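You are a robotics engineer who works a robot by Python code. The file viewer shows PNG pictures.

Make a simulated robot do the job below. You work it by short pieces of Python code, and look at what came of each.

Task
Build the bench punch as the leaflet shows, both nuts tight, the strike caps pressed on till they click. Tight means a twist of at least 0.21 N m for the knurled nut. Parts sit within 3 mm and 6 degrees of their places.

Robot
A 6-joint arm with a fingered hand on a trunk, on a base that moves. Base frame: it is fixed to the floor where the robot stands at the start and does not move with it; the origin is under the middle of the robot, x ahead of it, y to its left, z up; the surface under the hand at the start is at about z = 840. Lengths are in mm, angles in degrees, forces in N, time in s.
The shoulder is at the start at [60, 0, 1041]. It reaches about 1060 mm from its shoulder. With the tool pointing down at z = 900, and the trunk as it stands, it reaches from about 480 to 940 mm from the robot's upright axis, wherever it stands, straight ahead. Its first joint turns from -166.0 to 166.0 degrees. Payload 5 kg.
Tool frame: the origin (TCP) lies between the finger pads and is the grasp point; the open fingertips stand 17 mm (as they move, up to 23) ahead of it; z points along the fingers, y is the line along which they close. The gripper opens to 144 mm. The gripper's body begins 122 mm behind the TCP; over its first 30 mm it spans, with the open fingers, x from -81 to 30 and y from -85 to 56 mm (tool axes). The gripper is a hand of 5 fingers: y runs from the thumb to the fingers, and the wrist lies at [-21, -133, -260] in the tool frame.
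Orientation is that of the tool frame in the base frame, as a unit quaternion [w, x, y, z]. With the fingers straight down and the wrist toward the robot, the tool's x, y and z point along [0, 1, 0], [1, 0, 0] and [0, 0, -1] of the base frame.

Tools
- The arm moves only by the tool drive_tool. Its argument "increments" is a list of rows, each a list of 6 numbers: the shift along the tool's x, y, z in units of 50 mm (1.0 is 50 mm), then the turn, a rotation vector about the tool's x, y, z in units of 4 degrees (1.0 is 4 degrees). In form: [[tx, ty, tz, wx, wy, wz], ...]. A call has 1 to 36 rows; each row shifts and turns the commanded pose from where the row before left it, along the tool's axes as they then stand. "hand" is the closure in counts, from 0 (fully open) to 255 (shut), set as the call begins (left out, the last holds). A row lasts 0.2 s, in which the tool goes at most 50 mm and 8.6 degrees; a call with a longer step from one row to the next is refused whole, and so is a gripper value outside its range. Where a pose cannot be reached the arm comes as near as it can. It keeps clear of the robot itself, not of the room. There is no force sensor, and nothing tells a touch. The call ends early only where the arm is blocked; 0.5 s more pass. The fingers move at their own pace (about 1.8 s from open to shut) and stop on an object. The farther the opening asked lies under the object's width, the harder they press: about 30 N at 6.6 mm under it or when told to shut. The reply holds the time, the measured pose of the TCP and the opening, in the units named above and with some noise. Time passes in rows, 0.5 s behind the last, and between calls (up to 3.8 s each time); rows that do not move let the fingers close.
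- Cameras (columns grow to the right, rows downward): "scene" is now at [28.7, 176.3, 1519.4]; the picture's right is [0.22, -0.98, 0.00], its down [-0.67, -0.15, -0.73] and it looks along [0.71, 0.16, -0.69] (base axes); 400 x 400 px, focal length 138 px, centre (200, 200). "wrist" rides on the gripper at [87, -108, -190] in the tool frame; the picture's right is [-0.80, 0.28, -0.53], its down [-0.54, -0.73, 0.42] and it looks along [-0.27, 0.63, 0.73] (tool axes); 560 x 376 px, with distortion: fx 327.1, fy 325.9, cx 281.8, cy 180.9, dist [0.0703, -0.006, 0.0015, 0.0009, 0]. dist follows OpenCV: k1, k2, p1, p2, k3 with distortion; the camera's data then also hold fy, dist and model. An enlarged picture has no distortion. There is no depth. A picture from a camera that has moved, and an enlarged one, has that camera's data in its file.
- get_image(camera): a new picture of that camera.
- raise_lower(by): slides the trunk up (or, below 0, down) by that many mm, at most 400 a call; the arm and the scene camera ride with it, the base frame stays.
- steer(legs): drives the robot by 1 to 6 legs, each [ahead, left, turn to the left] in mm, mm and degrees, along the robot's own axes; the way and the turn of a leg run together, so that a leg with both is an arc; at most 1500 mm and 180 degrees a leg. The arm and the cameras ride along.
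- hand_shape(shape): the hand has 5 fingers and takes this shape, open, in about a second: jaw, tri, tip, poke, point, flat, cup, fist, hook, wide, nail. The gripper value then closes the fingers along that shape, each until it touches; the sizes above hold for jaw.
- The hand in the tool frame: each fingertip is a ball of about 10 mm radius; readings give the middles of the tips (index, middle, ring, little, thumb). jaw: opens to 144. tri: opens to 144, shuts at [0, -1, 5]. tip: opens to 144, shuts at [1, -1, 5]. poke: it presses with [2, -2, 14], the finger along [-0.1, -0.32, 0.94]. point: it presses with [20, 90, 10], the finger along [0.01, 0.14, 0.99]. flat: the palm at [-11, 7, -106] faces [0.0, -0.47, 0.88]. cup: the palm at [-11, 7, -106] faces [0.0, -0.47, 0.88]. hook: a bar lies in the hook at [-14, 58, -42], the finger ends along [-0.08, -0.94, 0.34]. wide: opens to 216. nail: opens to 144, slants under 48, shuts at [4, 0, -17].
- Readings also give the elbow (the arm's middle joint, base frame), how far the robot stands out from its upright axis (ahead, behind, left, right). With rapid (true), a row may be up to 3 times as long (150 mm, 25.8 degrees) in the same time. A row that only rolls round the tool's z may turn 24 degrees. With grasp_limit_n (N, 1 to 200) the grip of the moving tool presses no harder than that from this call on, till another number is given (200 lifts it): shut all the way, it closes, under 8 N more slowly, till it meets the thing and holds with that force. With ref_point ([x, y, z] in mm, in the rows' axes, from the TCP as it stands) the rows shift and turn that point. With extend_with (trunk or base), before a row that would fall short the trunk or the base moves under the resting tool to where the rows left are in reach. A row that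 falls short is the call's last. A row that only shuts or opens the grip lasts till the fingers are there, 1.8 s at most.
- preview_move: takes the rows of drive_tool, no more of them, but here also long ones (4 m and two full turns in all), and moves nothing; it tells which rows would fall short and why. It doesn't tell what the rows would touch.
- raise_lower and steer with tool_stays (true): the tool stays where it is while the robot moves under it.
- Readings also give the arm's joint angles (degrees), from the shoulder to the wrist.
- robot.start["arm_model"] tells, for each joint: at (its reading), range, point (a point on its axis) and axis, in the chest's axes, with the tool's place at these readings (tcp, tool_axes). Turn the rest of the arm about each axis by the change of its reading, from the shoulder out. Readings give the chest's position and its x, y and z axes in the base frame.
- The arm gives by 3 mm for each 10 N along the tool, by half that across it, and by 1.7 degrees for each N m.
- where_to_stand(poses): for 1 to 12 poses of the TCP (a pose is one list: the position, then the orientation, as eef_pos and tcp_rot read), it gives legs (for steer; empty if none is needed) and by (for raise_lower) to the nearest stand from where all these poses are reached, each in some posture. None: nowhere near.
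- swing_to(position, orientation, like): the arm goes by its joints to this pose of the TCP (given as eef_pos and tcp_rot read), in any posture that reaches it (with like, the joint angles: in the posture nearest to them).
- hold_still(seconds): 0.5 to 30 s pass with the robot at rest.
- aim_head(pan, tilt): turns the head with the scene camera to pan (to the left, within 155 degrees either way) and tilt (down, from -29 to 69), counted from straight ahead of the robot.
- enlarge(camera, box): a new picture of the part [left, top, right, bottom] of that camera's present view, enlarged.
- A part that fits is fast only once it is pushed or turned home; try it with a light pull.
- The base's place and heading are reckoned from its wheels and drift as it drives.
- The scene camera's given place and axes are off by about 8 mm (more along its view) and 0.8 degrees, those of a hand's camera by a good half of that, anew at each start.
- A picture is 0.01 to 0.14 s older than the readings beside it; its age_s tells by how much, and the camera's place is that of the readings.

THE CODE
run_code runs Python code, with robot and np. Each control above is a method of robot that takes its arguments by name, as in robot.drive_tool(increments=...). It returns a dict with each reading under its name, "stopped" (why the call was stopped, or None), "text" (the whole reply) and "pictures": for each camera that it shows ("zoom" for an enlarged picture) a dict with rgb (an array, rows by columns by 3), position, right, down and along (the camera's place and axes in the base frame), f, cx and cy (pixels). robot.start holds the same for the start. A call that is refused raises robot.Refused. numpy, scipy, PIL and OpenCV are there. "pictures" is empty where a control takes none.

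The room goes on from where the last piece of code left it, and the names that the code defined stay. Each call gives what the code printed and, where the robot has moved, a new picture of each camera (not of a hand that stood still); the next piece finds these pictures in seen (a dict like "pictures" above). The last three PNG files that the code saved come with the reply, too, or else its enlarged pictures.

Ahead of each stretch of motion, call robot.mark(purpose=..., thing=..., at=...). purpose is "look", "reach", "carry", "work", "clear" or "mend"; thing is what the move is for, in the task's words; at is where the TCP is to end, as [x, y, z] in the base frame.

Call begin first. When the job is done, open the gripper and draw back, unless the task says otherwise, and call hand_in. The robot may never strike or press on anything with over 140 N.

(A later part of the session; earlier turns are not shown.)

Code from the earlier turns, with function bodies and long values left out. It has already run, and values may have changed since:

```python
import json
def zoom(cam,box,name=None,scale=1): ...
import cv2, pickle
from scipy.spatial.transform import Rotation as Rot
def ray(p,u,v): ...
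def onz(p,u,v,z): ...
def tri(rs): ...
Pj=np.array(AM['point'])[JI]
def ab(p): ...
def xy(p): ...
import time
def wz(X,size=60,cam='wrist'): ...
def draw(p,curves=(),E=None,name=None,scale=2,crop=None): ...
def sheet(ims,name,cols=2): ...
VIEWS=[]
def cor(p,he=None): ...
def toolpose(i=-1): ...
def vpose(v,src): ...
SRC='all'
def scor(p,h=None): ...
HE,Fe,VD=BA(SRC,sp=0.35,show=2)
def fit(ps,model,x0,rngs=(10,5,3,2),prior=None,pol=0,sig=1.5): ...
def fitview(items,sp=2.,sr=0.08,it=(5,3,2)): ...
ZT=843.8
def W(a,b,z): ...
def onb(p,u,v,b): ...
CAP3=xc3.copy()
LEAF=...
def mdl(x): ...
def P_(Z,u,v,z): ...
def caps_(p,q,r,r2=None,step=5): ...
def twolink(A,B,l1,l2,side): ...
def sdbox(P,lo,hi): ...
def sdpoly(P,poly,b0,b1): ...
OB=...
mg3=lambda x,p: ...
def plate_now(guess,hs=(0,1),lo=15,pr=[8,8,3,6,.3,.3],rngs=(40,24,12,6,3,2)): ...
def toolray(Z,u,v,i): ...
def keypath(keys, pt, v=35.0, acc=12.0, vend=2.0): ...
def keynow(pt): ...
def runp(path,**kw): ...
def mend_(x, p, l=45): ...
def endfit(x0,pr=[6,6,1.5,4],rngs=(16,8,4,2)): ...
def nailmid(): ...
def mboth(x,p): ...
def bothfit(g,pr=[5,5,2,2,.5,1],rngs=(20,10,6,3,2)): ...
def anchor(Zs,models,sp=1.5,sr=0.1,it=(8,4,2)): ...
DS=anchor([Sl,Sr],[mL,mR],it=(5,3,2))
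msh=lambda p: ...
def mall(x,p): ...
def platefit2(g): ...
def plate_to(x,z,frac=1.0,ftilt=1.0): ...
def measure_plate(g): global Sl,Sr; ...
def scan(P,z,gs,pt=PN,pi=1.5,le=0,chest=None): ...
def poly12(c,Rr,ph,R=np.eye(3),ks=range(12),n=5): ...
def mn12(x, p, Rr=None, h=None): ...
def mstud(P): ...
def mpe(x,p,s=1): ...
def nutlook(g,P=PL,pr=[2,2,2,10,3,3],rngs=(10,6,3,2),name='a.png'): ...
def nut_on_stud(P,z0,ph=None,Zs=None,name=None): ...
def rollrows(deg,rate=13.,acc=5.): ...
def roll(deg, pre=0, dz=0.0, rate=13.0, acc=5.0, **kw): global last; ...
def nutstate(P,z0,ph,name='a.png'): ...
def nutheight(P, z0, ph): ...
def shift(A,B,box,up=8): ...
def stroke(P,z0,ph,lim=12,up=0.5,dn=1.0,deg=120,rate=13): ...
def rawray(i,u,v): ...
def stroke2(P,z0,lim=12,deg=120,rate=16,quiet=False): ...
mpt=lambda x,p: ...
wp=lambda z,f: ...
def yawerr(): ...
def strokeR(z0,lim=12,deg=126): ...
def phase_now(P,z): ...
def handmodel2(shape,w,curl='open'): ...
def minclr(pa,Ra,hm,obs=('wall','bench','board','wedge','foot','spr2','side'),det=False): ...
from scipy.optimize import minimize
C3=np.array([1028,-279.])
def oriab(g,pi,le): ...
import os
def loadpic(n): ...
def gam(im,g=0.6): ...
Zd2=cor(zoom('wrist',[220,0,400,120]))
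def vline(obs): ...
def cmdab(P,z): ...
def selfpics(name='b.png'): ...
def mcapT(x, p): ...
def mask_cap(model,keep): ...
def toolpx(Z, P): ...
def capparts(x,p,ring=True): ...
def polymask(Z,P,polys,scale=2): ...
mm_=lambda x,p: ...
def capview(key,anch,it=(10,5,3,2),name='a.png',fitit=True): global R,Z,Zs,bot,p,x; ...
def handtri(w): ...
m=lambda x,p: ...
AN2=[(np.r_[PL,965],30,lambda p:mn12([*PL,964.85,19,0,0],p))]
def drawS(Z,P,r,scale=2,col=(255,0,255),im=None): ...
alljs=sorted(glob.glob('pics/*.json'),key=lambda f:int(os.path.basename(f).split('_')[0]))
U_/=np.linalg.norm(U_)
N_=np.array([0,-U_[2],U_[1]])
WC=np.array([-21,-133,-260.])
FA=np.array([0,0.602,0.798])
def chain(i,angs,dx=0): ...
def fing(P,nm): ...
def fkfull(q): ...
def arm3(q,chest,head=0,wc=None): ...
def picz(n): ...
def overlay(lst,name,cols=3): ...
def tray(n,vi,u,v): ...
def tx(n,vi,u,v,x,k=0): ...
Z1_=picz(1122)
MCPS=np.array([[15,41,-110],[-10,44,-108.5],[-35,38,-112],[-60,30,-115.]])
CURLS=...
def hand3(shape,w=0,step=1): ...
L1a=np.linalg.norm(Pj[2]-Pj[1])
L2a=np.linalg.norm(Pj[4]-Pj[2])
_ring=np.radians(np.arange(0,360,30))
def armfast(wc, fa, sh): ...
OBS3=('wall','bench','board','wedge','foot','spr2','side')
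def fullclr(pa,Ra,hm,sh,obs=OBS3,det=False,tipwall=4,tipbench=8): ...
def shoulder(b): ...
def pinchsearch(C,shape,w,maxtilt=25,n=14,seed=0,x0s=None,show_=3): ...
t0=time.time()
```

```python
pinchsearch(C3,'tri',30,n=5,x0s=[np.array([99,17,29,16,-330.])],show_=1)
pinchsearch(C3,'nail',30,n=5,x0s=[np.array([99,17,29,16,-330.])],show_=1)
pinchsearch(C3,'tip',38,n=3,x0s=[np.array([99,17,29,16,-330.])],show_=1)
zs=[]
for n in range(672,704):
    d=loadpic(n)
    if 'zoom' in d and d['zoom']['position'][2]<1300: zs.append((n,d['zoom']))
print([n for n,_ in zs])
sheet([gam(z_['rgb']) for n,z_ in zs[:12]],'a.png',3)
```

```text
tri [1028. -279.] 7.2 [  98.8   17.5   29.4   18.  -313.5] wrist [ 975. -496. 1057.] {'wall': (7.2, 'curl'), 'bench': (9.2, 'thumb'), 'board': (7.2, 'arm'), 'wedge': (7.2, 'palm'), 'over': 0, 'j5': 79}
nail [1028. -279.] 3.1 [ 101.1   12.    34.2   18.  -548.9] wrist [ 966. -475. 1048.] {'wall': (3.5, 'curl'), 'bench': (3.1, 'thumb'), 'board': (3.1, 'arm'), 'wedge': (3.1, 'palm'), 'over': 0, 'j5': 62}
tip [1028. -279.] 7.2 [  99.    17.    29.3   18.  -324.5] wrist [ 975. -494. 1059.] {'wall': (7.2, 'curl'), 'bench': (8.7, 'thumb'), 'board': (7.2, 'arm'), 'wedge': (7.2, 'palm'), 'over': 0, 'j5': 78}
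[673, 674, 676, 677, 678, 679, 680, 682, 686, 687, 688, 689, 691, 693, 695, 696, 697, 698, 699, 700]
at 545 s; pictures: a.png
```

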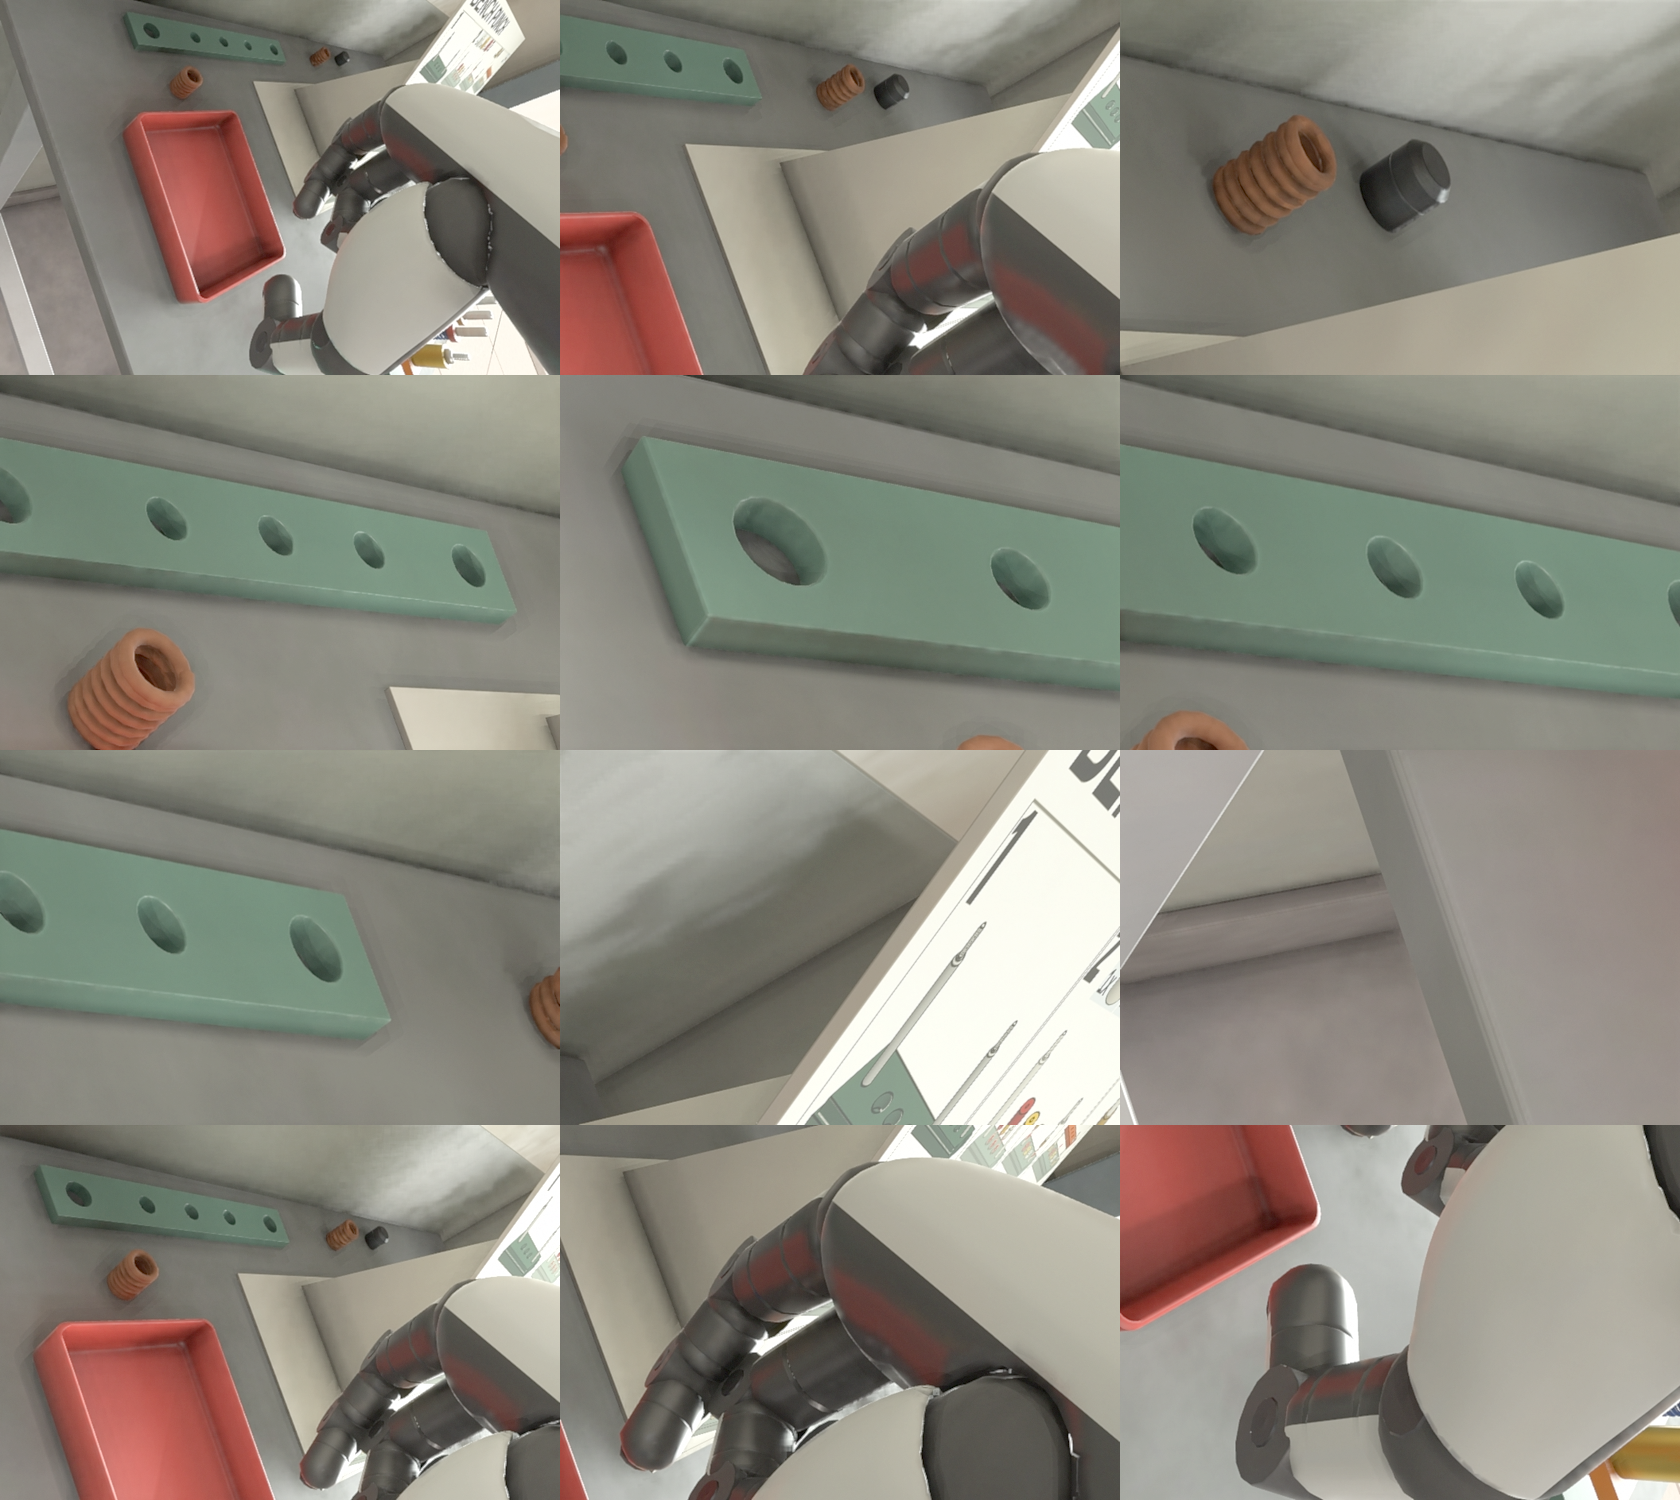

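```python
print(LEAF)
def segs(lst,n=25): return [np.array([W(*(np.array(A_,float)+(np.array(B_,float)-A_)*t)) for t in np.linspace(0,1,n)]) for A_,B_ in lst]
def leafedges():
    E=[]
    for b_ in(-15,-435): E+=[((789,b_,843),(933,b_,1107))]
    E+=[((933,-15,1107),(933,-435,1107)),((789,-15,843),(789,-435,843))]
    E+=[((825,-538,843),(825,-538,1400)),((882,-538,843),(882,-538,1400)),((1063.5,-583,843),(1063.5,-583,1400))]
    return segs(E,40)
Za_=scor(scor(wz(W(933,-435,1090),60,cam='scene')),DS); Zb_=scor(scor(wz(W(933,-15,1090),60,cam='scene')),DS)
ims=[draw(Z_,leafedges(),scale=2) for Z_ in (Za_,Zb_)]
fitview(AN2)
Zc_=wz(W(933,-330,1080),110); Zd_=cor(zoom('wrist',[220,0,420,134]))
ims+=[draw(Z_,leafedges(),scale=1.4) for Z_ in (Zc_,Zd_)]
sheet(ims,'a.png',2)
```

```text
, 843.8 ],
       [780.02, 213.78, 843.8 ],
       [786.76, 200.95, 843.8 ],
       [793.49, 188.13, 843.8 ],
       [800.22, 175.31, 843.8 ],
       [806.95, 162.49, 843.8 ],
       [813.68, 149.66, 843.8 ],
       [820.42, 136.84, 843.8 ],
       [827.15, 124.02, 843.8 ],
       [833.88, 111.19, 843.8 ],
       [840.61,  98.37, 843.8 ],
       [847.34,  85.55, 843.8 ],
       [854.08,  72.72, 843.8 ],
       [860.81,  59.9 , 843.8 ],
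       [867.54,  47.08, 843.8 ],
       [874.27,  34.26, 843.8 ],
       [881.01,  21.43, 843.8 ],
       [887.74,   8.61, 843.8 ],
       [894.47,  -4.21, 843.8 ],
       [901.2 , -17.04, 843.8 ]]), array([[705.97, 354.83, 844.  ],
       [711.68, 357.83, 844.  ],
       [717.39, 360.82, 844.  ],
       [723.1 , 363.82, 844.  ],
       [728.81, 366.82, 844.  ],
       [734.52, 369.82, 844.  ],
       [740.22, 372.81, 844.  ],
       [745.93, 375.81, 844.  ],
       [751.64, 378.81, 844.  ],
       [757.35, 381.81, 844.  ],
       [763.06, 384.8 , 844.  ],
       [768.77, 387.8 , 844.  ],
       [774.48, 390.8 , 844.  ],
       [780.19, 393.8 , 844.  ],
       [785.9 , 396.79, 844.  ],
       [791.61, 399.79, 844.  ],
       [797.32, 402.79, 844.  ],
       [803.03, 405.79, 844.  ],
       [808.74, 408.78, 844.  ],
       [814.44, 411.78, 844.  ],
       [820.15, 414.78, 844.  ],
       [825.86, 417.78, 844.  ],
       [831.57, 420.77, 844.  ],
       [837.28, 423.77, 844.  ],
       [842.99, 426.77, 844.  ],
       [848.7 , 429.77, 844.  ],
       [854.41, 432.76, 844.  ],
       [860.12, 435.76, 844.  ],
       [865.83, 438.76, 844.  ],
       [871.54, 441.76, 844.  ]]), array([[ 871.54,  441.76,  844.  ],
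       [ 878.27,  428.93,  844.  ],
       [ 885.  ,  416.11,  844.  ],
       [ 891.73,  403.29,  844.  ],
       [ 898.47,  390.46,  844.  ],
       [ 905.2 ,  377.64,  844.  ],
       [ 911.93,  364.82,  844.  ],
       [ 918.66,  351.99,  844.  ],
       [ 925.39,  339.17,  844.  ],
       [ 932.13,  326.35,  844.  ],
       [ 938.86,  313.53,  844.  ],
       [ 945.59,  300.7 ,  844.  ],
       [ 952.32,  287.88,  844.  ],
       [ 959.06,  275.06,  844.  ],
       [ 965.79,  262.23,  844.  ],
       [ 972.52,  249.41,  844.  ],
       [ 979.25,  236.59,  844.  ],
       [ 985.98,  223.77,  844.  ],
       [ 992.72,  210.94,  844.  ],
       [ 999.45,  198.12,  844.  ],
       [1006.18,  185.3 ,  844.  ],
       [1012.91,  172.47,  844.  ],
       [1019.65,  159.65,  844.  ],
       [1026.38,  146.83,  844.  ],
       [1033.11,  134.  ,  844.  ],
       [1039.84,  121.18,  844.  ],
       [1046.57,  108.36,  844.  ],
       [1053.31,   95.54,  844.  ],
       [1060.04,   82.71,  844.  ],
       [1066.77,   69.89,  844.  ]]), array([[ 901.27,  363.62,  847.  ],
       [ 899.74,  362.82,  852.93],
       [ 898.21,  362.02,  858.86],
       [ 896.69,  361.21,  864.79],
       [ 895.16,  360.41,  870.72],
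       [ 893.63,  359.61,  876.66],
       [ 892.11,  358.81,  882.59],
       [ 890.58,  358.01,  888.52],
       [ 889.05,  357.21,  894.45],
       [ 887.53,  356.41,  900.38],
       [ 886.  ,  355.6 ,  906.31],
       [ 884.47,  354.8 ,  912.24],
       [ 882.95,  354.  ,  918.17],
       [ 881.42,  353.2 ,  924.1 ],
       [ 879.89,  352.4 ,  930.03],
       [ 878.37,  351.6 ,  935.97],
       [ 876.84,  350.8 ,  941.9 ],
       [ 875.31,  349.99,  947.83],
       [ 873.79,  349.19,  953.76],
       [ 872.26,  348.39,  959.69],
       [ 870.73,  347.59,  965.62],
       [ 869.21,  346.79,  971.55],
       [ 867.68,  345.99,  977.48],
       [ 866.15,  345.19,  983.41],
       [ 864.63,  344.38,  989.34],
       [ 863.1 ,  343.58,  995.28],
       [ 861.58,  342.78, 1001.21],
       [ 860.05,  341.98, 1007.14],
       [ 858.52,  341.18, 1013.07],
       [ 857.  ,  340.38, 1019.  ]]), array([[901.27, 363.62, 847.  ],
       [896.17, 360.94, 847.  ],
       [891.07, 358.27, 847.  ],
       [885.97, 355.59, 847.  ],
       [880.87, 352.91, 847.  ],
       [875.77, 350.23, 847.  ],
       [870.67, 347.56, 847.  ],
       [865.57, 344.88, 847.  ],
       [860.48, 342.2 , 847.  ],
       [855.38, 339.53, 847.  ],
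       [850.28, 336.85, 847.  ],
       [845.18, 334.17, 847.  ],
       [840.08, 331.5 , 847.  ],
       [834.98, 328.82, 847.  ],
       [829.88, 326.14, 847.  ],
       [824.79, 323.47, 847.  ],
       [819.69, 320.79, 847.  ],
       [814.59, 318.11, 847.  ],
       [809.49, 315.44, 847.  ],
       [804.39, 312.76, 847.  ],
       [799.29, 310.08, 847.  ],
       [794.19, 307.41, 847.  ],
       [789.1 , 304.73, 847.  ],
       [784.  , 302.05, 847.  ],
       [778.9 , 299.37, 847.  ],
       [773.8 , 296.7 , 847.  ],
       [768.7 , 294.02, 847.  ],
       [763.6 , 291.34, 847.  ],
       [758.5 , 288.67, 847.  ],
       [753.4 , 285.99, 847.  ]]), array([[ 836.16,  691.99,  843.8 ],
       [ 842.11,  680.66,  843.8 ],
       [ 848.06,  669.33,  843.8 ],
       [ 854.01,  658.  ,  843.8 ],
       [ 859.96,  646.67,  843.8 ],
       [ 865.91,  635.34,  843.8 ],
       [ 871.85,  624.01,  843.8 ],
       [ 877.8 ,  612.68,  843.8 ],
       [ 883.75,  601.35,  843.8 ],
       [ 889.7 ,  590.02,  843.8 ],
       [ 895.65,  578.69,  843.8 ],
       [ 901.6 ,  567.36,  843.8 ],
       [ 907.54,  556.03,  843.8 ],
       [ 913.49,  544.7 ,  843.8 ],
       [ 919.44,  533.37,  843.8 ],
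       [ 925.39,  522.04,  843.8 ],
       [ 931.34,  510.71,  843.8 ],
       [ 937.29,  499.38,  843.8 ],
       [ 943.23,  488.05,  843.8 ],
       [ 949.18,  476.72,  843.8 ],
       [ 955.13,  465.39,  843.8 ],
       [ 961.08,  454.06,  843.8 ],
       [ 967.03,  442.73,  843.8 ],
       [ 972.98,  431.4 ,  843.8 ],
       [ 978.93,  420.07,  843.8 ],
       [ 984.87,  408.74,  843.8 ],
       [ 990.82,  397.41,  843.8 ],
       [ 996.77,  386.08,  843.8 ],
       [1002.72,  374.75,  843.8 ],
       [1008.67,  363.42,  843.8 ],
       [1014.62,  352.09,  843.8 ],
       [1020.56,  340.76,  843.8 ],
       [1026.51,  329.43,  843.8 ],
       [1032.46,  318.1 ,  843.8 ],
       [1038.41,  306.77,  843.8 ],
       [1044.36,  295.44,  843.8 ],
       [1050.31,  284.11,  843.8 ],
       [1056.25,  272.78,  843.8 ],
       [1062.2 ,  261.45,  843.8 ],
       [1068.15,  250.12,  843.8 ],
       [1074.1 ,  238.79,  843.8 ],
       [1080.05,  227.46,  843.8 ],
       [1086.  ,  216.13,  843.8 ],
       [1091.94,  204.8 ,  843.8 ],
       [1097.89,  193.47,  843.8 ],
       [1103.84,  182.14,  843.8 ],
       [1109.79,  170.81,  843.8 ],
       [1115.74,  159.48,  843.8 ],
       [1121.69,  148.15,  843.8 ],
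       [1127.64,  136.82,  843.8 ],
       [1133.58,  125.49,  843.8 ],
       [1139.53,  114.16,  843.8 ],
       [1145.48,  102.83,  843.8 ],
       [1151.43,   91.5 ,  843.8 ],
       [1157.38,   80.17,  843.8 ],
       [1163.33,   68.84,  843.8 ],
       [1169.27,   57.51,  843.8 ],
       [1175.22,   46.18,  843.8 ],
       [1181.17,   34.85,  843.8 ],
       [1187.12,   23.52,  843.8 ]]), array([[310.24, 415.87, 843.8 ],
       [328.37, 425.4 , 843.8 ],
       [346.51, 434.92, 843.8 ],
       [364.65, 444.44, 843.8 ],
       [382.78, 453.96, 843.8 ],
       [400.92, 463.48, 843.8 ],
       [419.05, 473.  , 843.8 ],
       [437.19, 482.52, 843.8 ],
       [455.32, 492.04, 843.8 ],
       [473.46, 501.57, 843.8 ],
       [491.59, 511.09, 843.8 ],
       [509.73, 520.61, 843.8 ],
       [527.86, 530.13, 843.8 ],
       [546.  , 539.65, 843.8 ],
       [564.13, 549.17, 843.8 ],
       [582.27, 558.69, 843.8 ],
       [600.4 , 568.21, 843.8 ],
       [618.54, 577.74, 843.8 ],
       [636.68, 587.26, 843.8 ],
       [654.81, 596.78, 843.8 ],
       [672.95, 606.3 , 843.8 ],
       [691.08, 615.82, 843.8 ],
       [709.22, 625.34, 843.8 ],
       [727.35, 634.86, 843.8 ],
       [745.49, 644.38, 843.8 ],
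       [763.62, 653.91, 843.8 ],
       [781.76, 663.43, 843.8 ],
       [799.89, 672.95, 843.8 ],
       [818.03, 682.47, 843.8 ],
       [836.16, 691.99, 843.8 ]])]
view fit [-0.01  0.01 -0.   -0.74 -0.29 -0.9 ] inl 87 116
at 545 s; pictures: a.png
```

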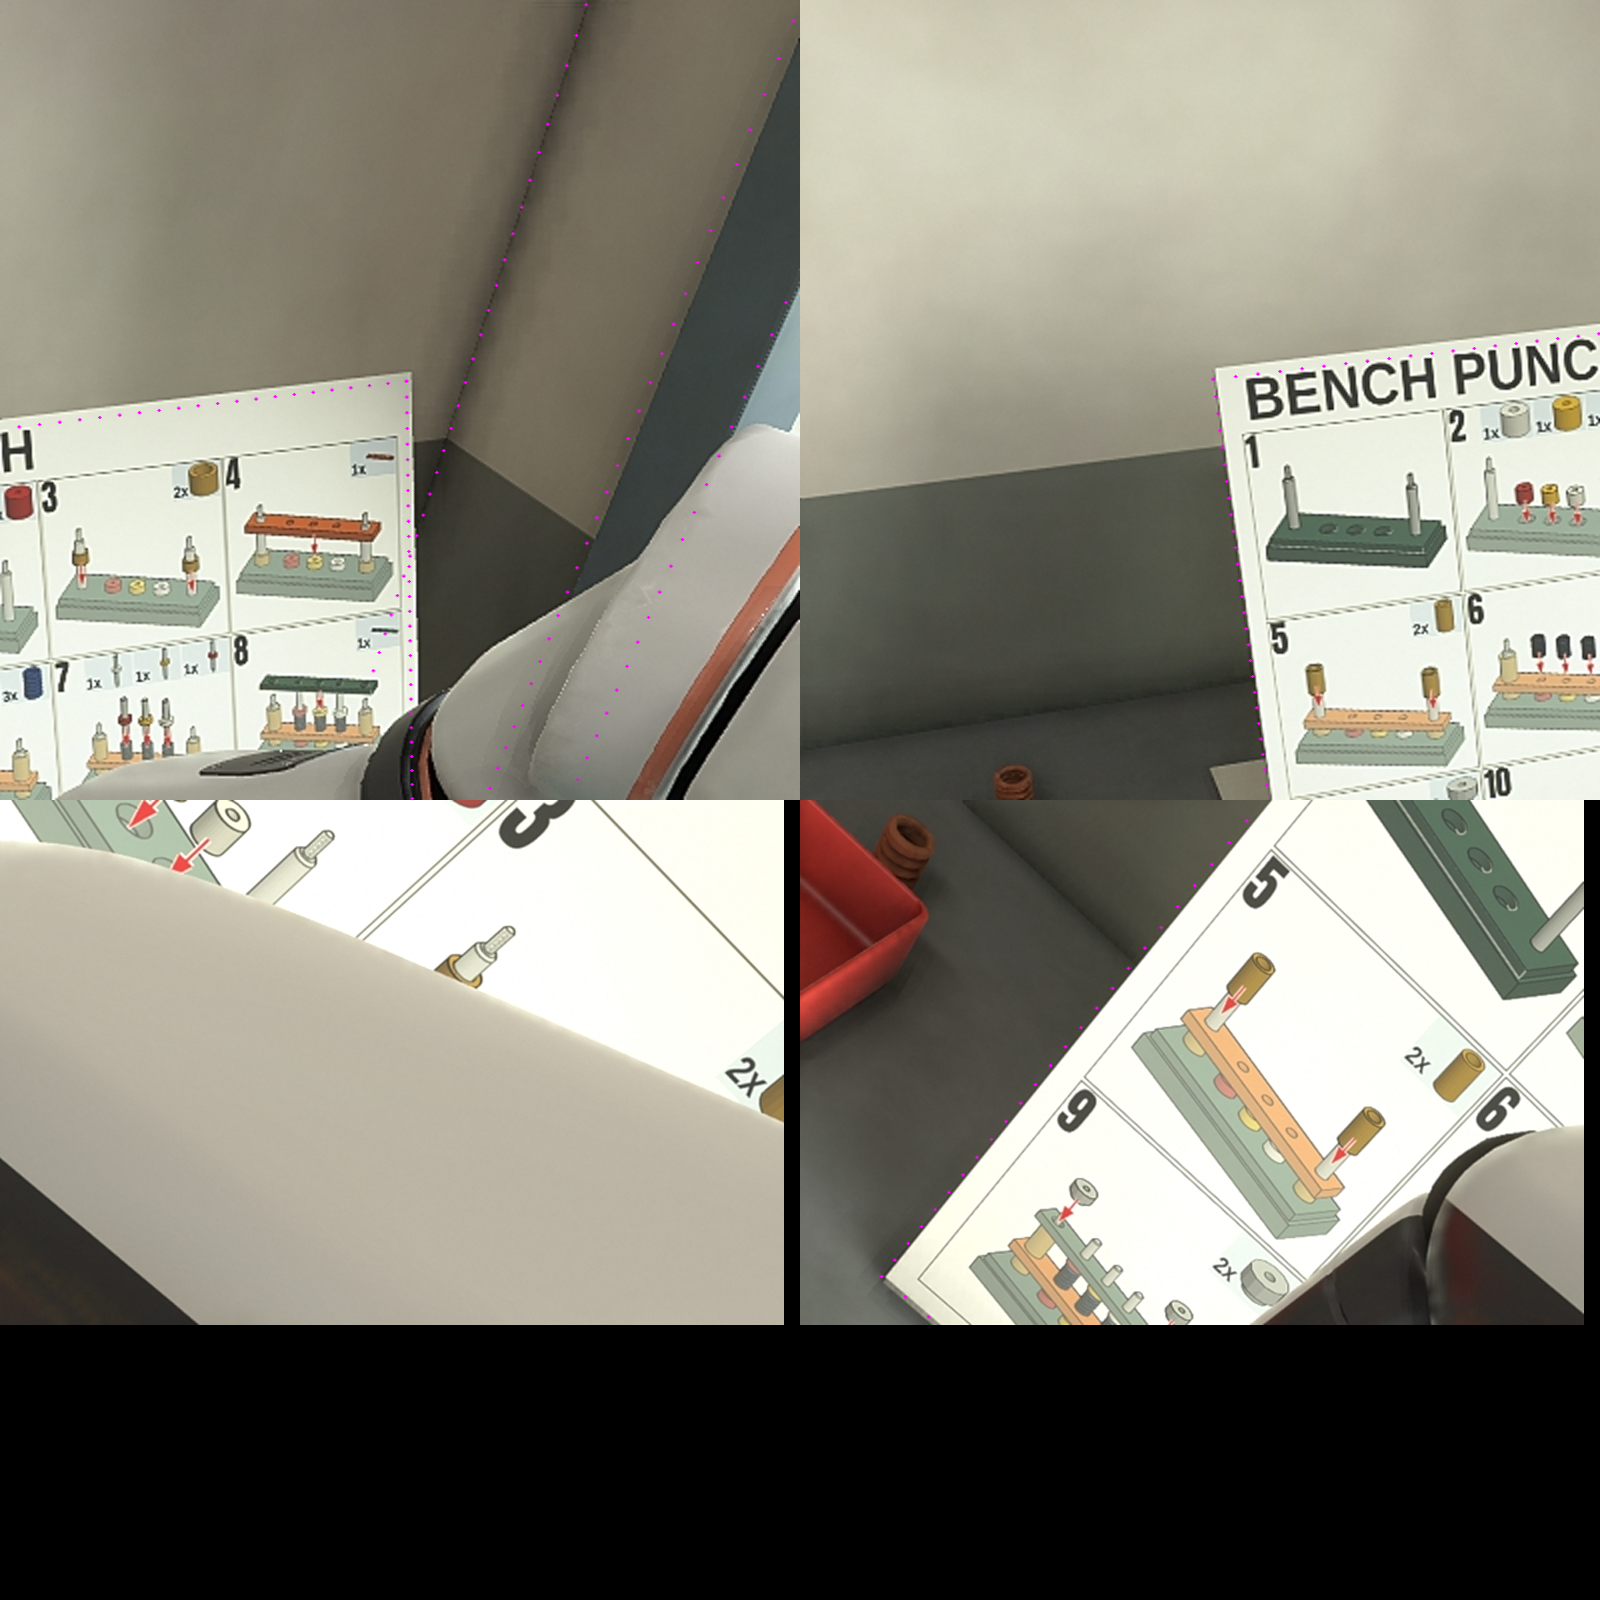

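```python
Ze_=cor(zoom('wrist',[400,0,560,120]))
def undist(n,vi,sc=2):
    j=loadpic(n)['wrist']; K=np.array([[j['f'],0,j['cx']-0.5],[0,j['fy'],j['cy']-0.5],[0,0,1]]); f2=j['f']*sc
    K2=np.array([[f2,0,j['cx']*sc-0.5],[0,f2,j['cy']*sc-0.5],[0,0,1]])
    mx,my=cv2.initUndistortRectifyMap(K,np.array(j['dist']),None,K2,(560*sc,376*sc),cv2.CV_32FC1)
    q=dict(rgb=cv2.remap(j['rgb'],mx,my,cv2.INTER_CUBIC),f=f2,cx=j['cx']*sc,cy=j['cy']*sc); return campose(q,vi)
def campose(q,vi):
    pos,R=vpose(VIEWS[vi],SRC); D=VD.get(vi,np.zeros(6)); q=dict(q); q['position']=pos+R@HE[3:]+D[3:]
    R2=Rot.from_rotvec(np.radians(D[:3])).as_matrix()@R@Rot.from_rotvec(np.radians(HE[:3])).as_matrix(); q['right'],q['down'],q['along']=R2.T; return q
def picof(vi):
    for f in alljs:
        if 'wrist' in f:
            j=json.load(open(f))
            if np.linalg.norm(VIEWS[vi]['cp']-np.array(j['position']))<0.02: return int(os.path.basename(f).split('_')[0])
U135=undist(picof(135),135); U137=undist(picof(137),137); U71=undist(picof(71),71)
def boardc(x):
    a0,b0,z0,yaw,tilt,wd,ht=x; e=np.array([np.sin(np.radians(yaw)),-np.cos(np.radians(yaw)),0]); n=np.array([-e[1],e[0],0])
    u=n*np.sin(np.radians(tilt))+np.array([0,0,np.cos(np.radians(tilt))]); o=np.array([a0,b0,z0])
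    return [o,o+wd*e,o+wd*e+ht*u,o+ht*u]
def mboard(which):
    def m(x,p):
        c=[xy(v) for v in boardc(x)]; Ps=[];Ts=[]
        for k,t0_,t1_ in which[id(p)]:
            A_,B_=c[k],c[(k+1)%4]; t=np.linspace(t0_,t1_,25)[:,None]; Ps.append(A_+(B_-A_)*t); Ts.append(np.tile((B_-A_)/np.linalg.norm(B_-A_),(25,1)))
        return np.vstack(Ps),np.vstack(Ts)
    return m
pl_=[Za_,Zb_,Zd_,Ze_,Zd2,U135,U137]
wh={id(Za_):[(1,.45,.98),(2,.02,.4)],id(Zb_):[(2,.65,.98),(3,.02,.7)],id(Zd_):[(3,.45,.98)],id(Ze_):[(2,.45,.85)],id(Zd2):[(1,.03,.3)],id(U135):[(1,.3,.5)],id(U137):[(3,.7,.98),(2,.02,.3),(1,.93,.99)]}
xb,info=fit(pl_,mboard(wh),[789,-15,846,0,28.7,422,302],(10,6,3,2),prior=[20,20,1,2,5,20,20]); print(xb,info['inl'],info['n'],info['med']); print(np.array(boardc(xb)).round(1))
sheet([cv2.resize(draw(Z_,[mboard(wh)(xb,Z_)],scale=2 if Z_['rgb'].shape[1]<600 else 1),(840,564) if Z_['rgb'].shape[1]>400 else (564,564)) for Z_ in (Zd_,Ze_,Zd2,U135,U137,Za_)],'a.png',2)
```

```text
[801.17 -15.6  845.97  -0.58  28.28 426.49 297.82] 195 275 0.313964404754271
[[ 801.2  -15.6  846. ]
 [ 796.8 -442.1  846. ]
 [ 937.9 -443.5 1108.2]
 [ 942.3  -17.  1108.2]]
at 545 s; pictures: a.png
```

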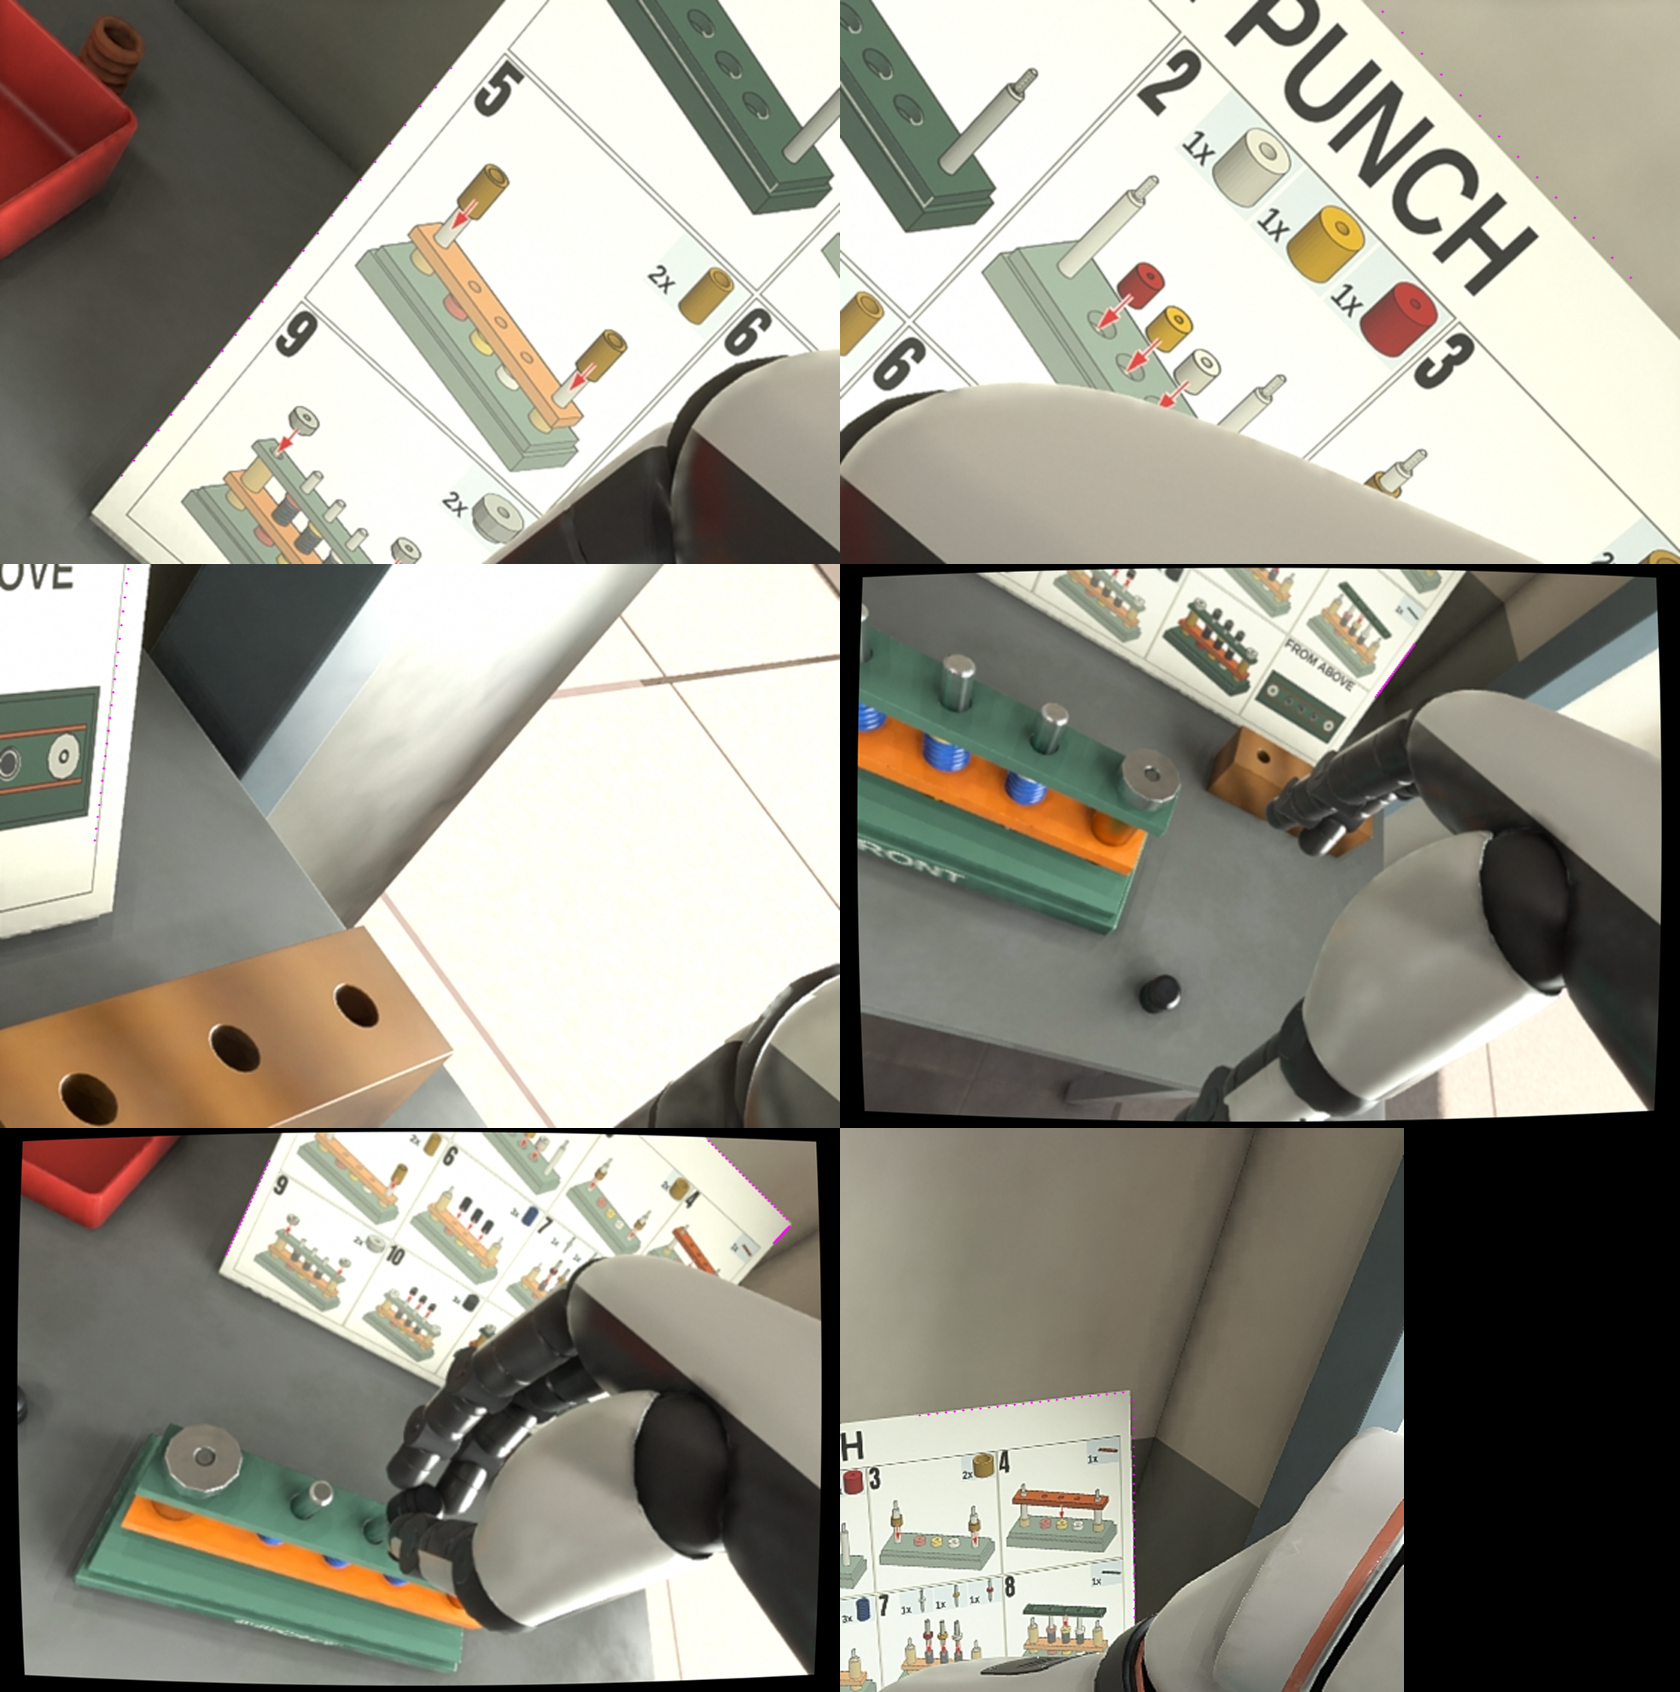

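```python
print('TR',ab(tri([ray(U137,1054.7,128),ray(Za_,205.7,186.5)])[0]),tri([ray(U137,1054.7,128),ray(Za_,205.7,186.5)])[1])
print('BL',ab(onz(Zd_,61.3,343.3,847)),ab(onz(U137,293.3,192,847)))
print('BR',ab(onz(Zd2,75.3,232,847)))
Zf_=scor(scor(wz(W(790,-15,847),60,cam='scene')),DS)
S0_=picz(1234)
pl_=[Za_,Zb_,Zd_,Ze_,Zd2,U135,U137,Zf_,U71]
wh={id(Za_):[(1,.45,.98),(2,.02,.4)],id(Zb_):[(2,.65,.98),(3,.02,.7)],id(Zd_):[(3,.45,.98),(0,.005,.03)],id(Ze_):[(2,.45,.85)],id(Zd2):[(1,.03,.3),(0,.9,.99)],id(U135):[(1,.3,.5),(0,.55,.8)],id(U137):[(3,.7,.98),(2,.02,.3),(1,.93,.99),(0,.02,.35)],id(Zf_):[(3,.3,.98),(0,.01,.25)],id(U71):[(2,.1,.6)]}
xb,info=fit(pl_,mboard(wh),[790.5,-16,847,0,28.5,422,300],(5,3,2),prior=[20,20,1,2,5,20,20]); print(xb,info['inl'],info['n'],info['med']); print(np.array(boardc(xb)).round(1))
sheet([cv2.resize(draw(Z_,[mboard(wh)(xb,Z_)],scale=2 if Z_['rgb'].shape[1]<600 else 1),(840,564) if Z_['rgb'].shape[1]>400 else (564,564)) for Z_ in (Zd_,Ze_,Zd2,U135,U137,Za_,Zf_,U71)],'a.png',2)
```

```text
TR [ 938.84 -442.47 1107.9 ] [np.float64(1.0564574634837187), np.float64(1.0564574634837087)]
BL [784.91 -17.39 847.  ] [786.61 -17.6  847.  ]
BR [ 781.68 -438.05  847.  ]
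[788.19 -16.8  844.8    0.49  28.4  424.62 300.1 ] 277 450 0.42790603463654353
[[ 788.2  -16.8  844.8]
 [ 791.8 -441.4  844.8]
 [ 934.5 -440.2 1108.8]
 [ 930.9  -15.6 1108.8]]
at 545 s; pictures: none, as the robot has not moved
```

```python
def wzoom(n,vi):
    j=loadpic(n)['zoom']; j={k:np.array(v) if isinstance(v,list) else v for k,v in j.items()}; return campose(j,vi)
Zq_={n:wzoom(n,71) for n in (674,676,680,688,689,691,693,695)}
print(VD.get(71))
sheet([cv2.resize(gam(Zq_[n]['rgb']),None,fx=2,fy=2,interpolation=cv2.INTER_CUBIC) for n in (674,676,689,680)],'a.png',2)
for n in (805,806,807,809,810,811):
    d=loadpic(n); print(n,list(d.keys()),[np.round(v['position']) for v in d.values()])
```

```text
None
805 ['zoom'] [array([ 725.,  672., 1077.])]
806 ['zoom'] [array([ 725.,  672., 1077.])]
807 ['zoom'] [array([ 725.,  672., 1077.])]
809 ['zoom'] [array([ 725.,  672., 1077.])]
810 [] []
811 [] []
at 545 s; pictures: none, as the robot has not moved
```

View /workdir/runs/start0/a.png

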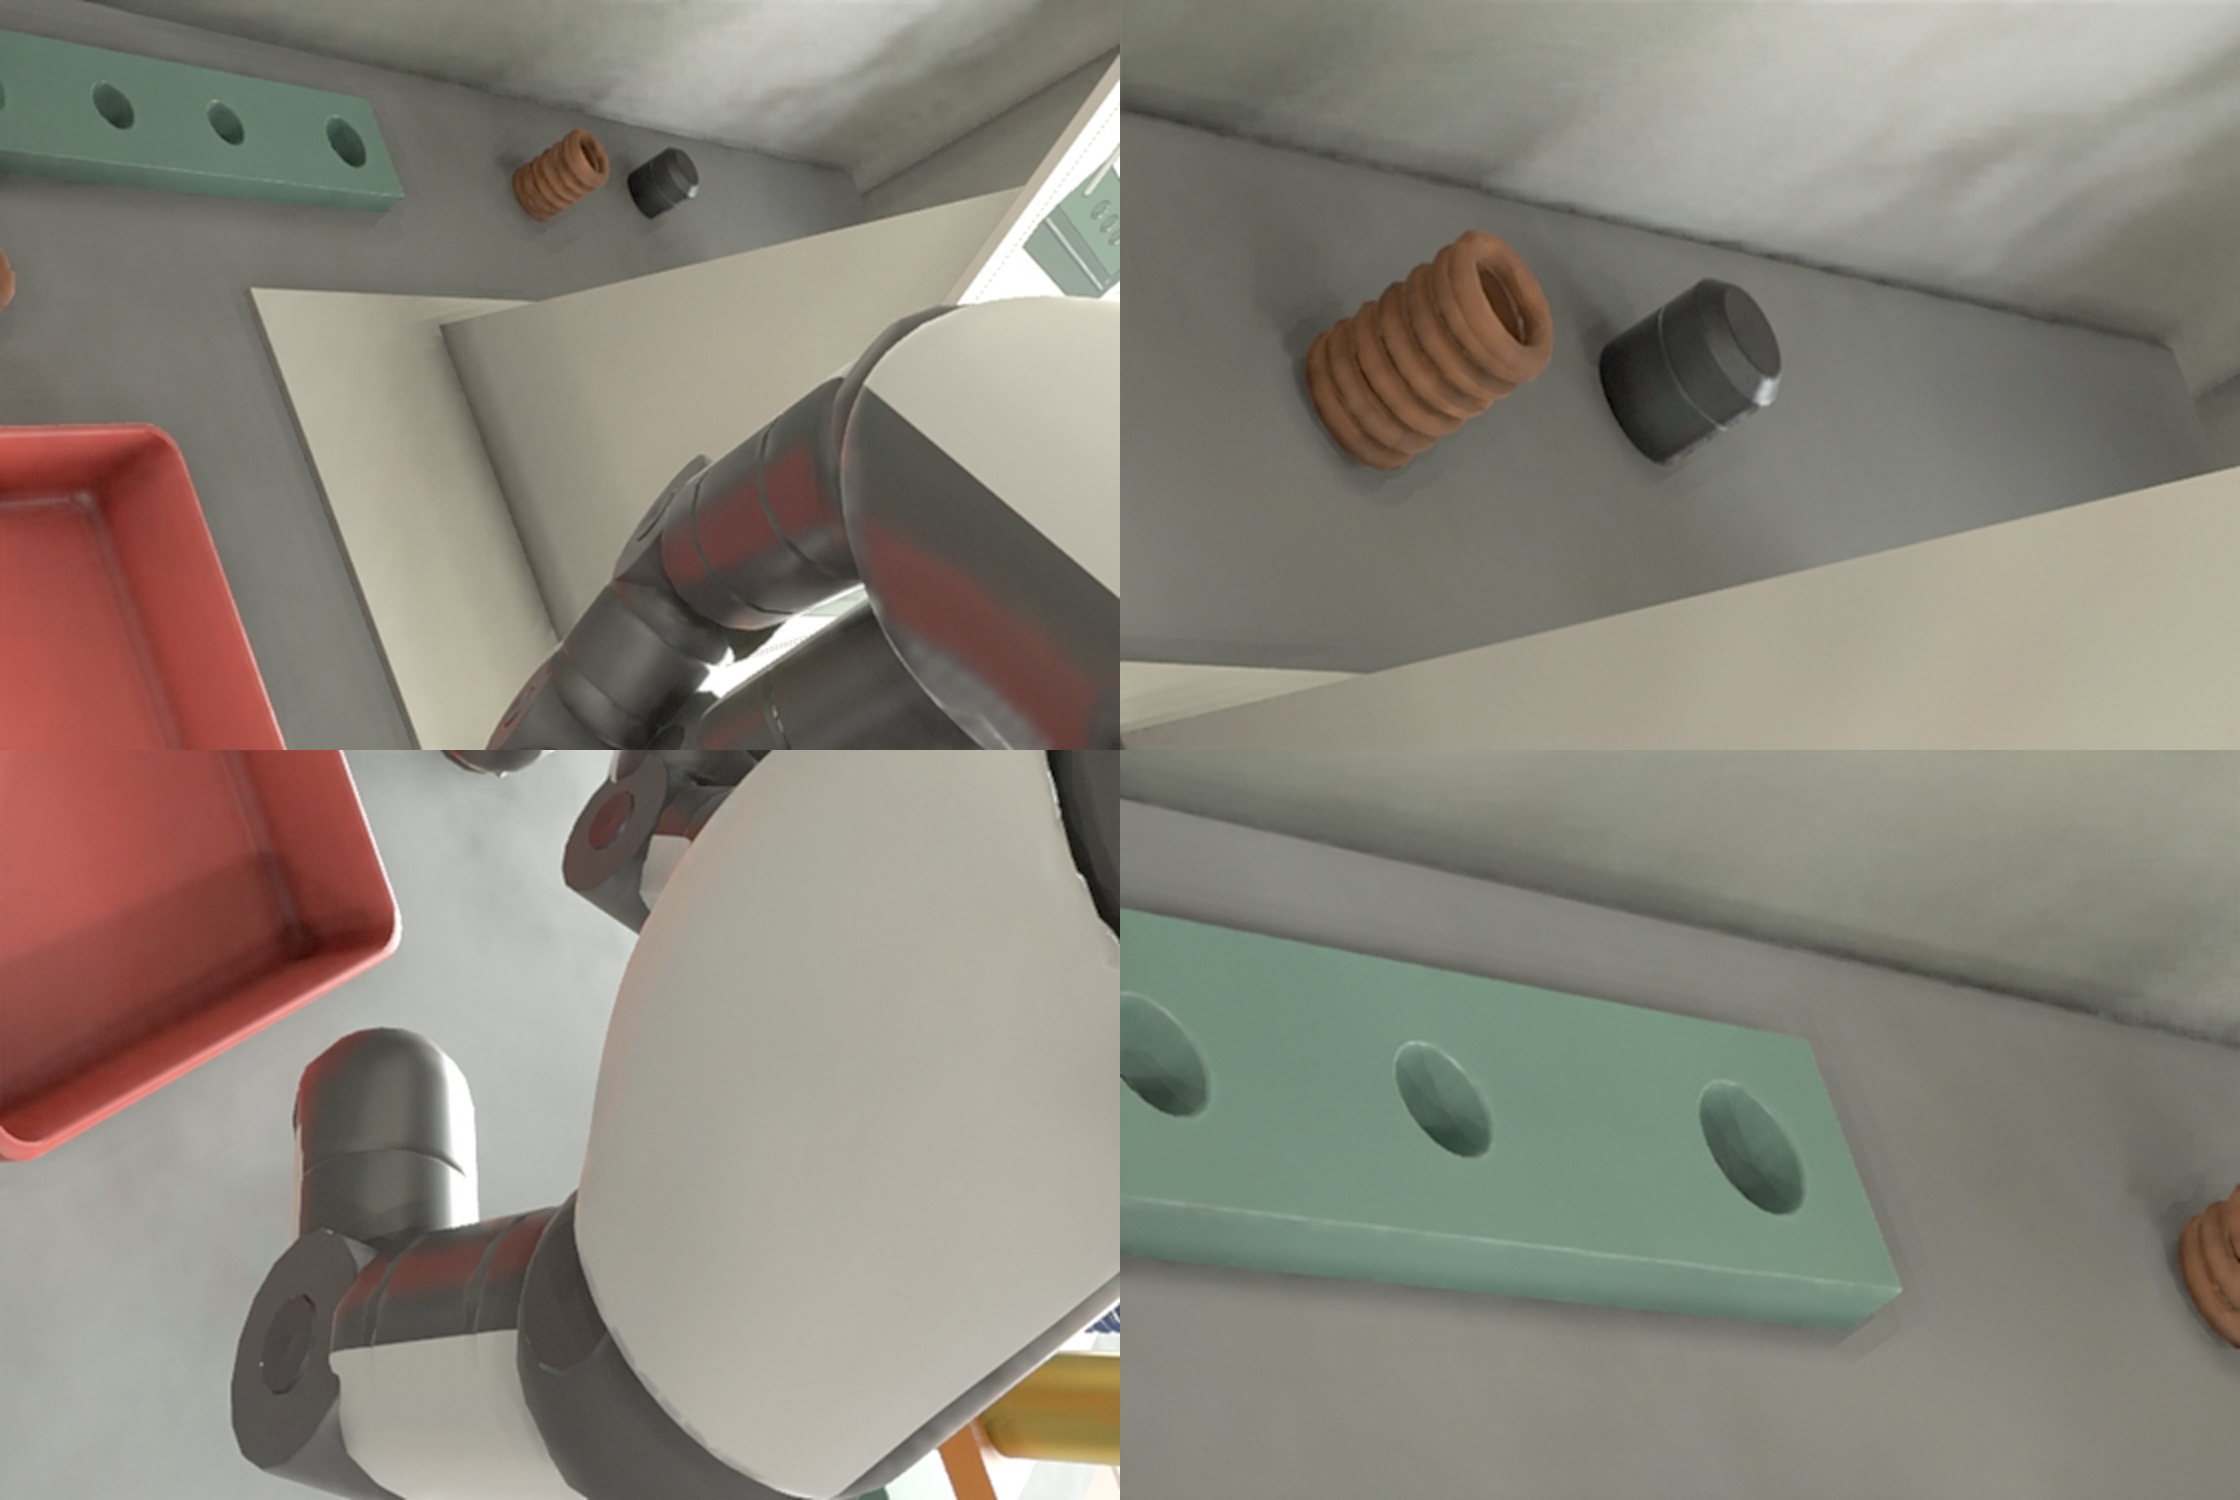

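```python
Z_=Zq_[674]
print('foot corner',P_(Z_,252,288,ZT+3),'foot back',P_(Z_,535,300,ZT+3),'foot side',P_(Z_,420,740,ZT+3))
c_=P_(Z_,441,326,ZT+3); print('wedge corner',c_,'wedge bottom',P_(Z_,557,638,ZT+3))
print('back edge',onb(Z_,1022/2,188/2,c_[1]).round(1),onb(Z_,700/2,263/2,c_[1]).round(1))
print('wall',P_(Z_,400,72,ZT),P_(Z_,850,172,ZT))
Z_=Zq_[676]; print('wall',P_(Z_,10,110,ZT),P_(Z_,1050,347,ZT))
xc3_,info=fit(Z_,lambda x,p:capparts([x[0],x[1],ZT+23,0,0],p),CAP3,(8,5,3,2)); print(ab(xc3_),info['inl'],info['n'])
ims=[gam(draw(Z_,[capparts([*xc3_,ZT+23,0,0],Z_)],scale=2))]
for n in (805,806,807,809):
    ims.append(cv2.resize(gam(loadpic(n)['zoom']['rgb']),None,fx=1,fy=1))
sheet([ims[0],np.vstack([np.hstack(ims[1:3]),np.hstack(ims[3:5])])],'b.png',2)
```

```text
foot corner [977.5 -16.2 846.8] foot back [ 977.5 -160.8  846.8] foot side [843.4 -15.8 846.8]
wedge corner [967.  -98.9 846.8] wedge bottom [860.8 -97.8 846.8]
back edge [ 916.9  -98.9 1018.4] [941.8 -98.9 934.6]
wall [1062.2 -135.5  843.8] [1062.  -528.4  843.8]
wall [1062.6 -160.8  843.8] [1061.2 -528.7  843.8]
[1027.94 -278.18] 65 144
at 545 s; pictures: none, as the robot has not moved
```

```python
OB['board']=lambda P:sdpoly(P,[(787,843),(792,843),(939,1106),(934,1109)],-16,-441)
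OB['wedge']=lambda P:sdpoly(P,[(792,843),(968,843),(907,1053)],-98.5,-359)
OB['foot']=lambda P:sdbox(P,(787,-441,800),(977.5,-16,ZT+3))
OB['wall']=lambda P:1062.7-P[:,0]
C3=np.array([1028.,-278.5])
for mt in (25,10,3):
    pinchsearch(C3,'tip',32,maxtilt=mt,n=4,x0s=[np.array([99,17,29,16,-330.])],show_=1)
for C in ((1010,-280),(995,-280),(1010,-320),(995,-320),(1000,-360)):
    pinchsearch(np.array(C,float),'tip',32,n=3,x0s=[np.array([99,17,20,16,-330.]),np.array([99,0,15,16,-300.])],show_=1)
```

```text
tip [1028.  -278.5] 6.7 [  97.7   19.6   29.8   18.  -322.8] wrist [ 974. -502. 1050.] {'wall': (6.7, 'curl'), 'bench': (8.0, 'thumb'), 'board': (6.7, 'arm'), 'wedge': (6.7, 'palm'), 'over': 0, 'j5': 80}
tip [1028.  -278.5] 5.7 [ 120.4   -8.4   21.1   16.  -321. ] wrist [1005. -400. 1130.] {'wall': (5.7, 'wrist'), 'bench': (9.8, 'itip'), 'board': (5.7, 'arm'), 'wedge': (5.7, 'index'), 'over': 0, 'j5': 74}
tip [1028.  -278.5] 0.6 [ 114.5   -3.2   20.3   18.  -324. ] wrist [1010. -416. 1124.] {'wall': (0.7, 'curl'), 'board': (0.6, 'arm'), 'over': 0, 'j5': 78}
tip [1010. -280.] 8.5 [  93.2   18.3   20.    18.  -454.3] wrist [ 970. -492. 1066.] {'wall': (8.9, 'curl'), 'bench': (8.5, 'thumb'), 'board': (8.5, 'arm'), 'wedge': (8.5, 'palm'), 'side': (11.7, 'arm'), 'over': 0, 'j5': 72}
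tip [ 995. -280.] 7.7 [  91.4   19.6   13.6   18.  -409. ] wrist [ 973. -494. 1066.] {'bench': (7.7, 'thumb'), 'board': (7.7, 'cam'), 'wedge': (7.7, 'palm'), 'over': 0, 'j5': 77}
tip [1010. -320.] 10.0 [ 101.3   10.    18.7   18.  -318.8] wrist [ 990. -504. 1094.] {'wall': (10.0, 'curl'), 'bench': (12.3, 'ttip'), 'board': (10.0, 'arm'), 'wedge': (10.0, 'palm'), 'over': 0, 'j5': 83}
tip [ 995. -320.] 11.6 [  93.    10.9   11.4   18.  -359.8] wrist [ 979. -502. 1096.] {'wall': (11.6, 'curl'), 'bench': (11.6, 'ttip'), 'board': (12.1, 'arm'), 'wedge': (11.6, 'palm'), 'foot': (17.4, 'thumb'), 'side': (15.0, 'arm'), 'over': 0, 'j5': 78}
tip [1000. -360.] 11.4 [ 100.9    1.2   11.7   18.  -320.9] wrist [ 995. -502. 1122.] {'wall': (11.4, 'curl'), 'bench': (16.0, 'ttip'), 'wedge': (11.4, 'palm'), 'side': (12.9, 'cam'), 'over': 0, 'j5': 82}
at 545 s; pictures: none, as the robot has not moved
```

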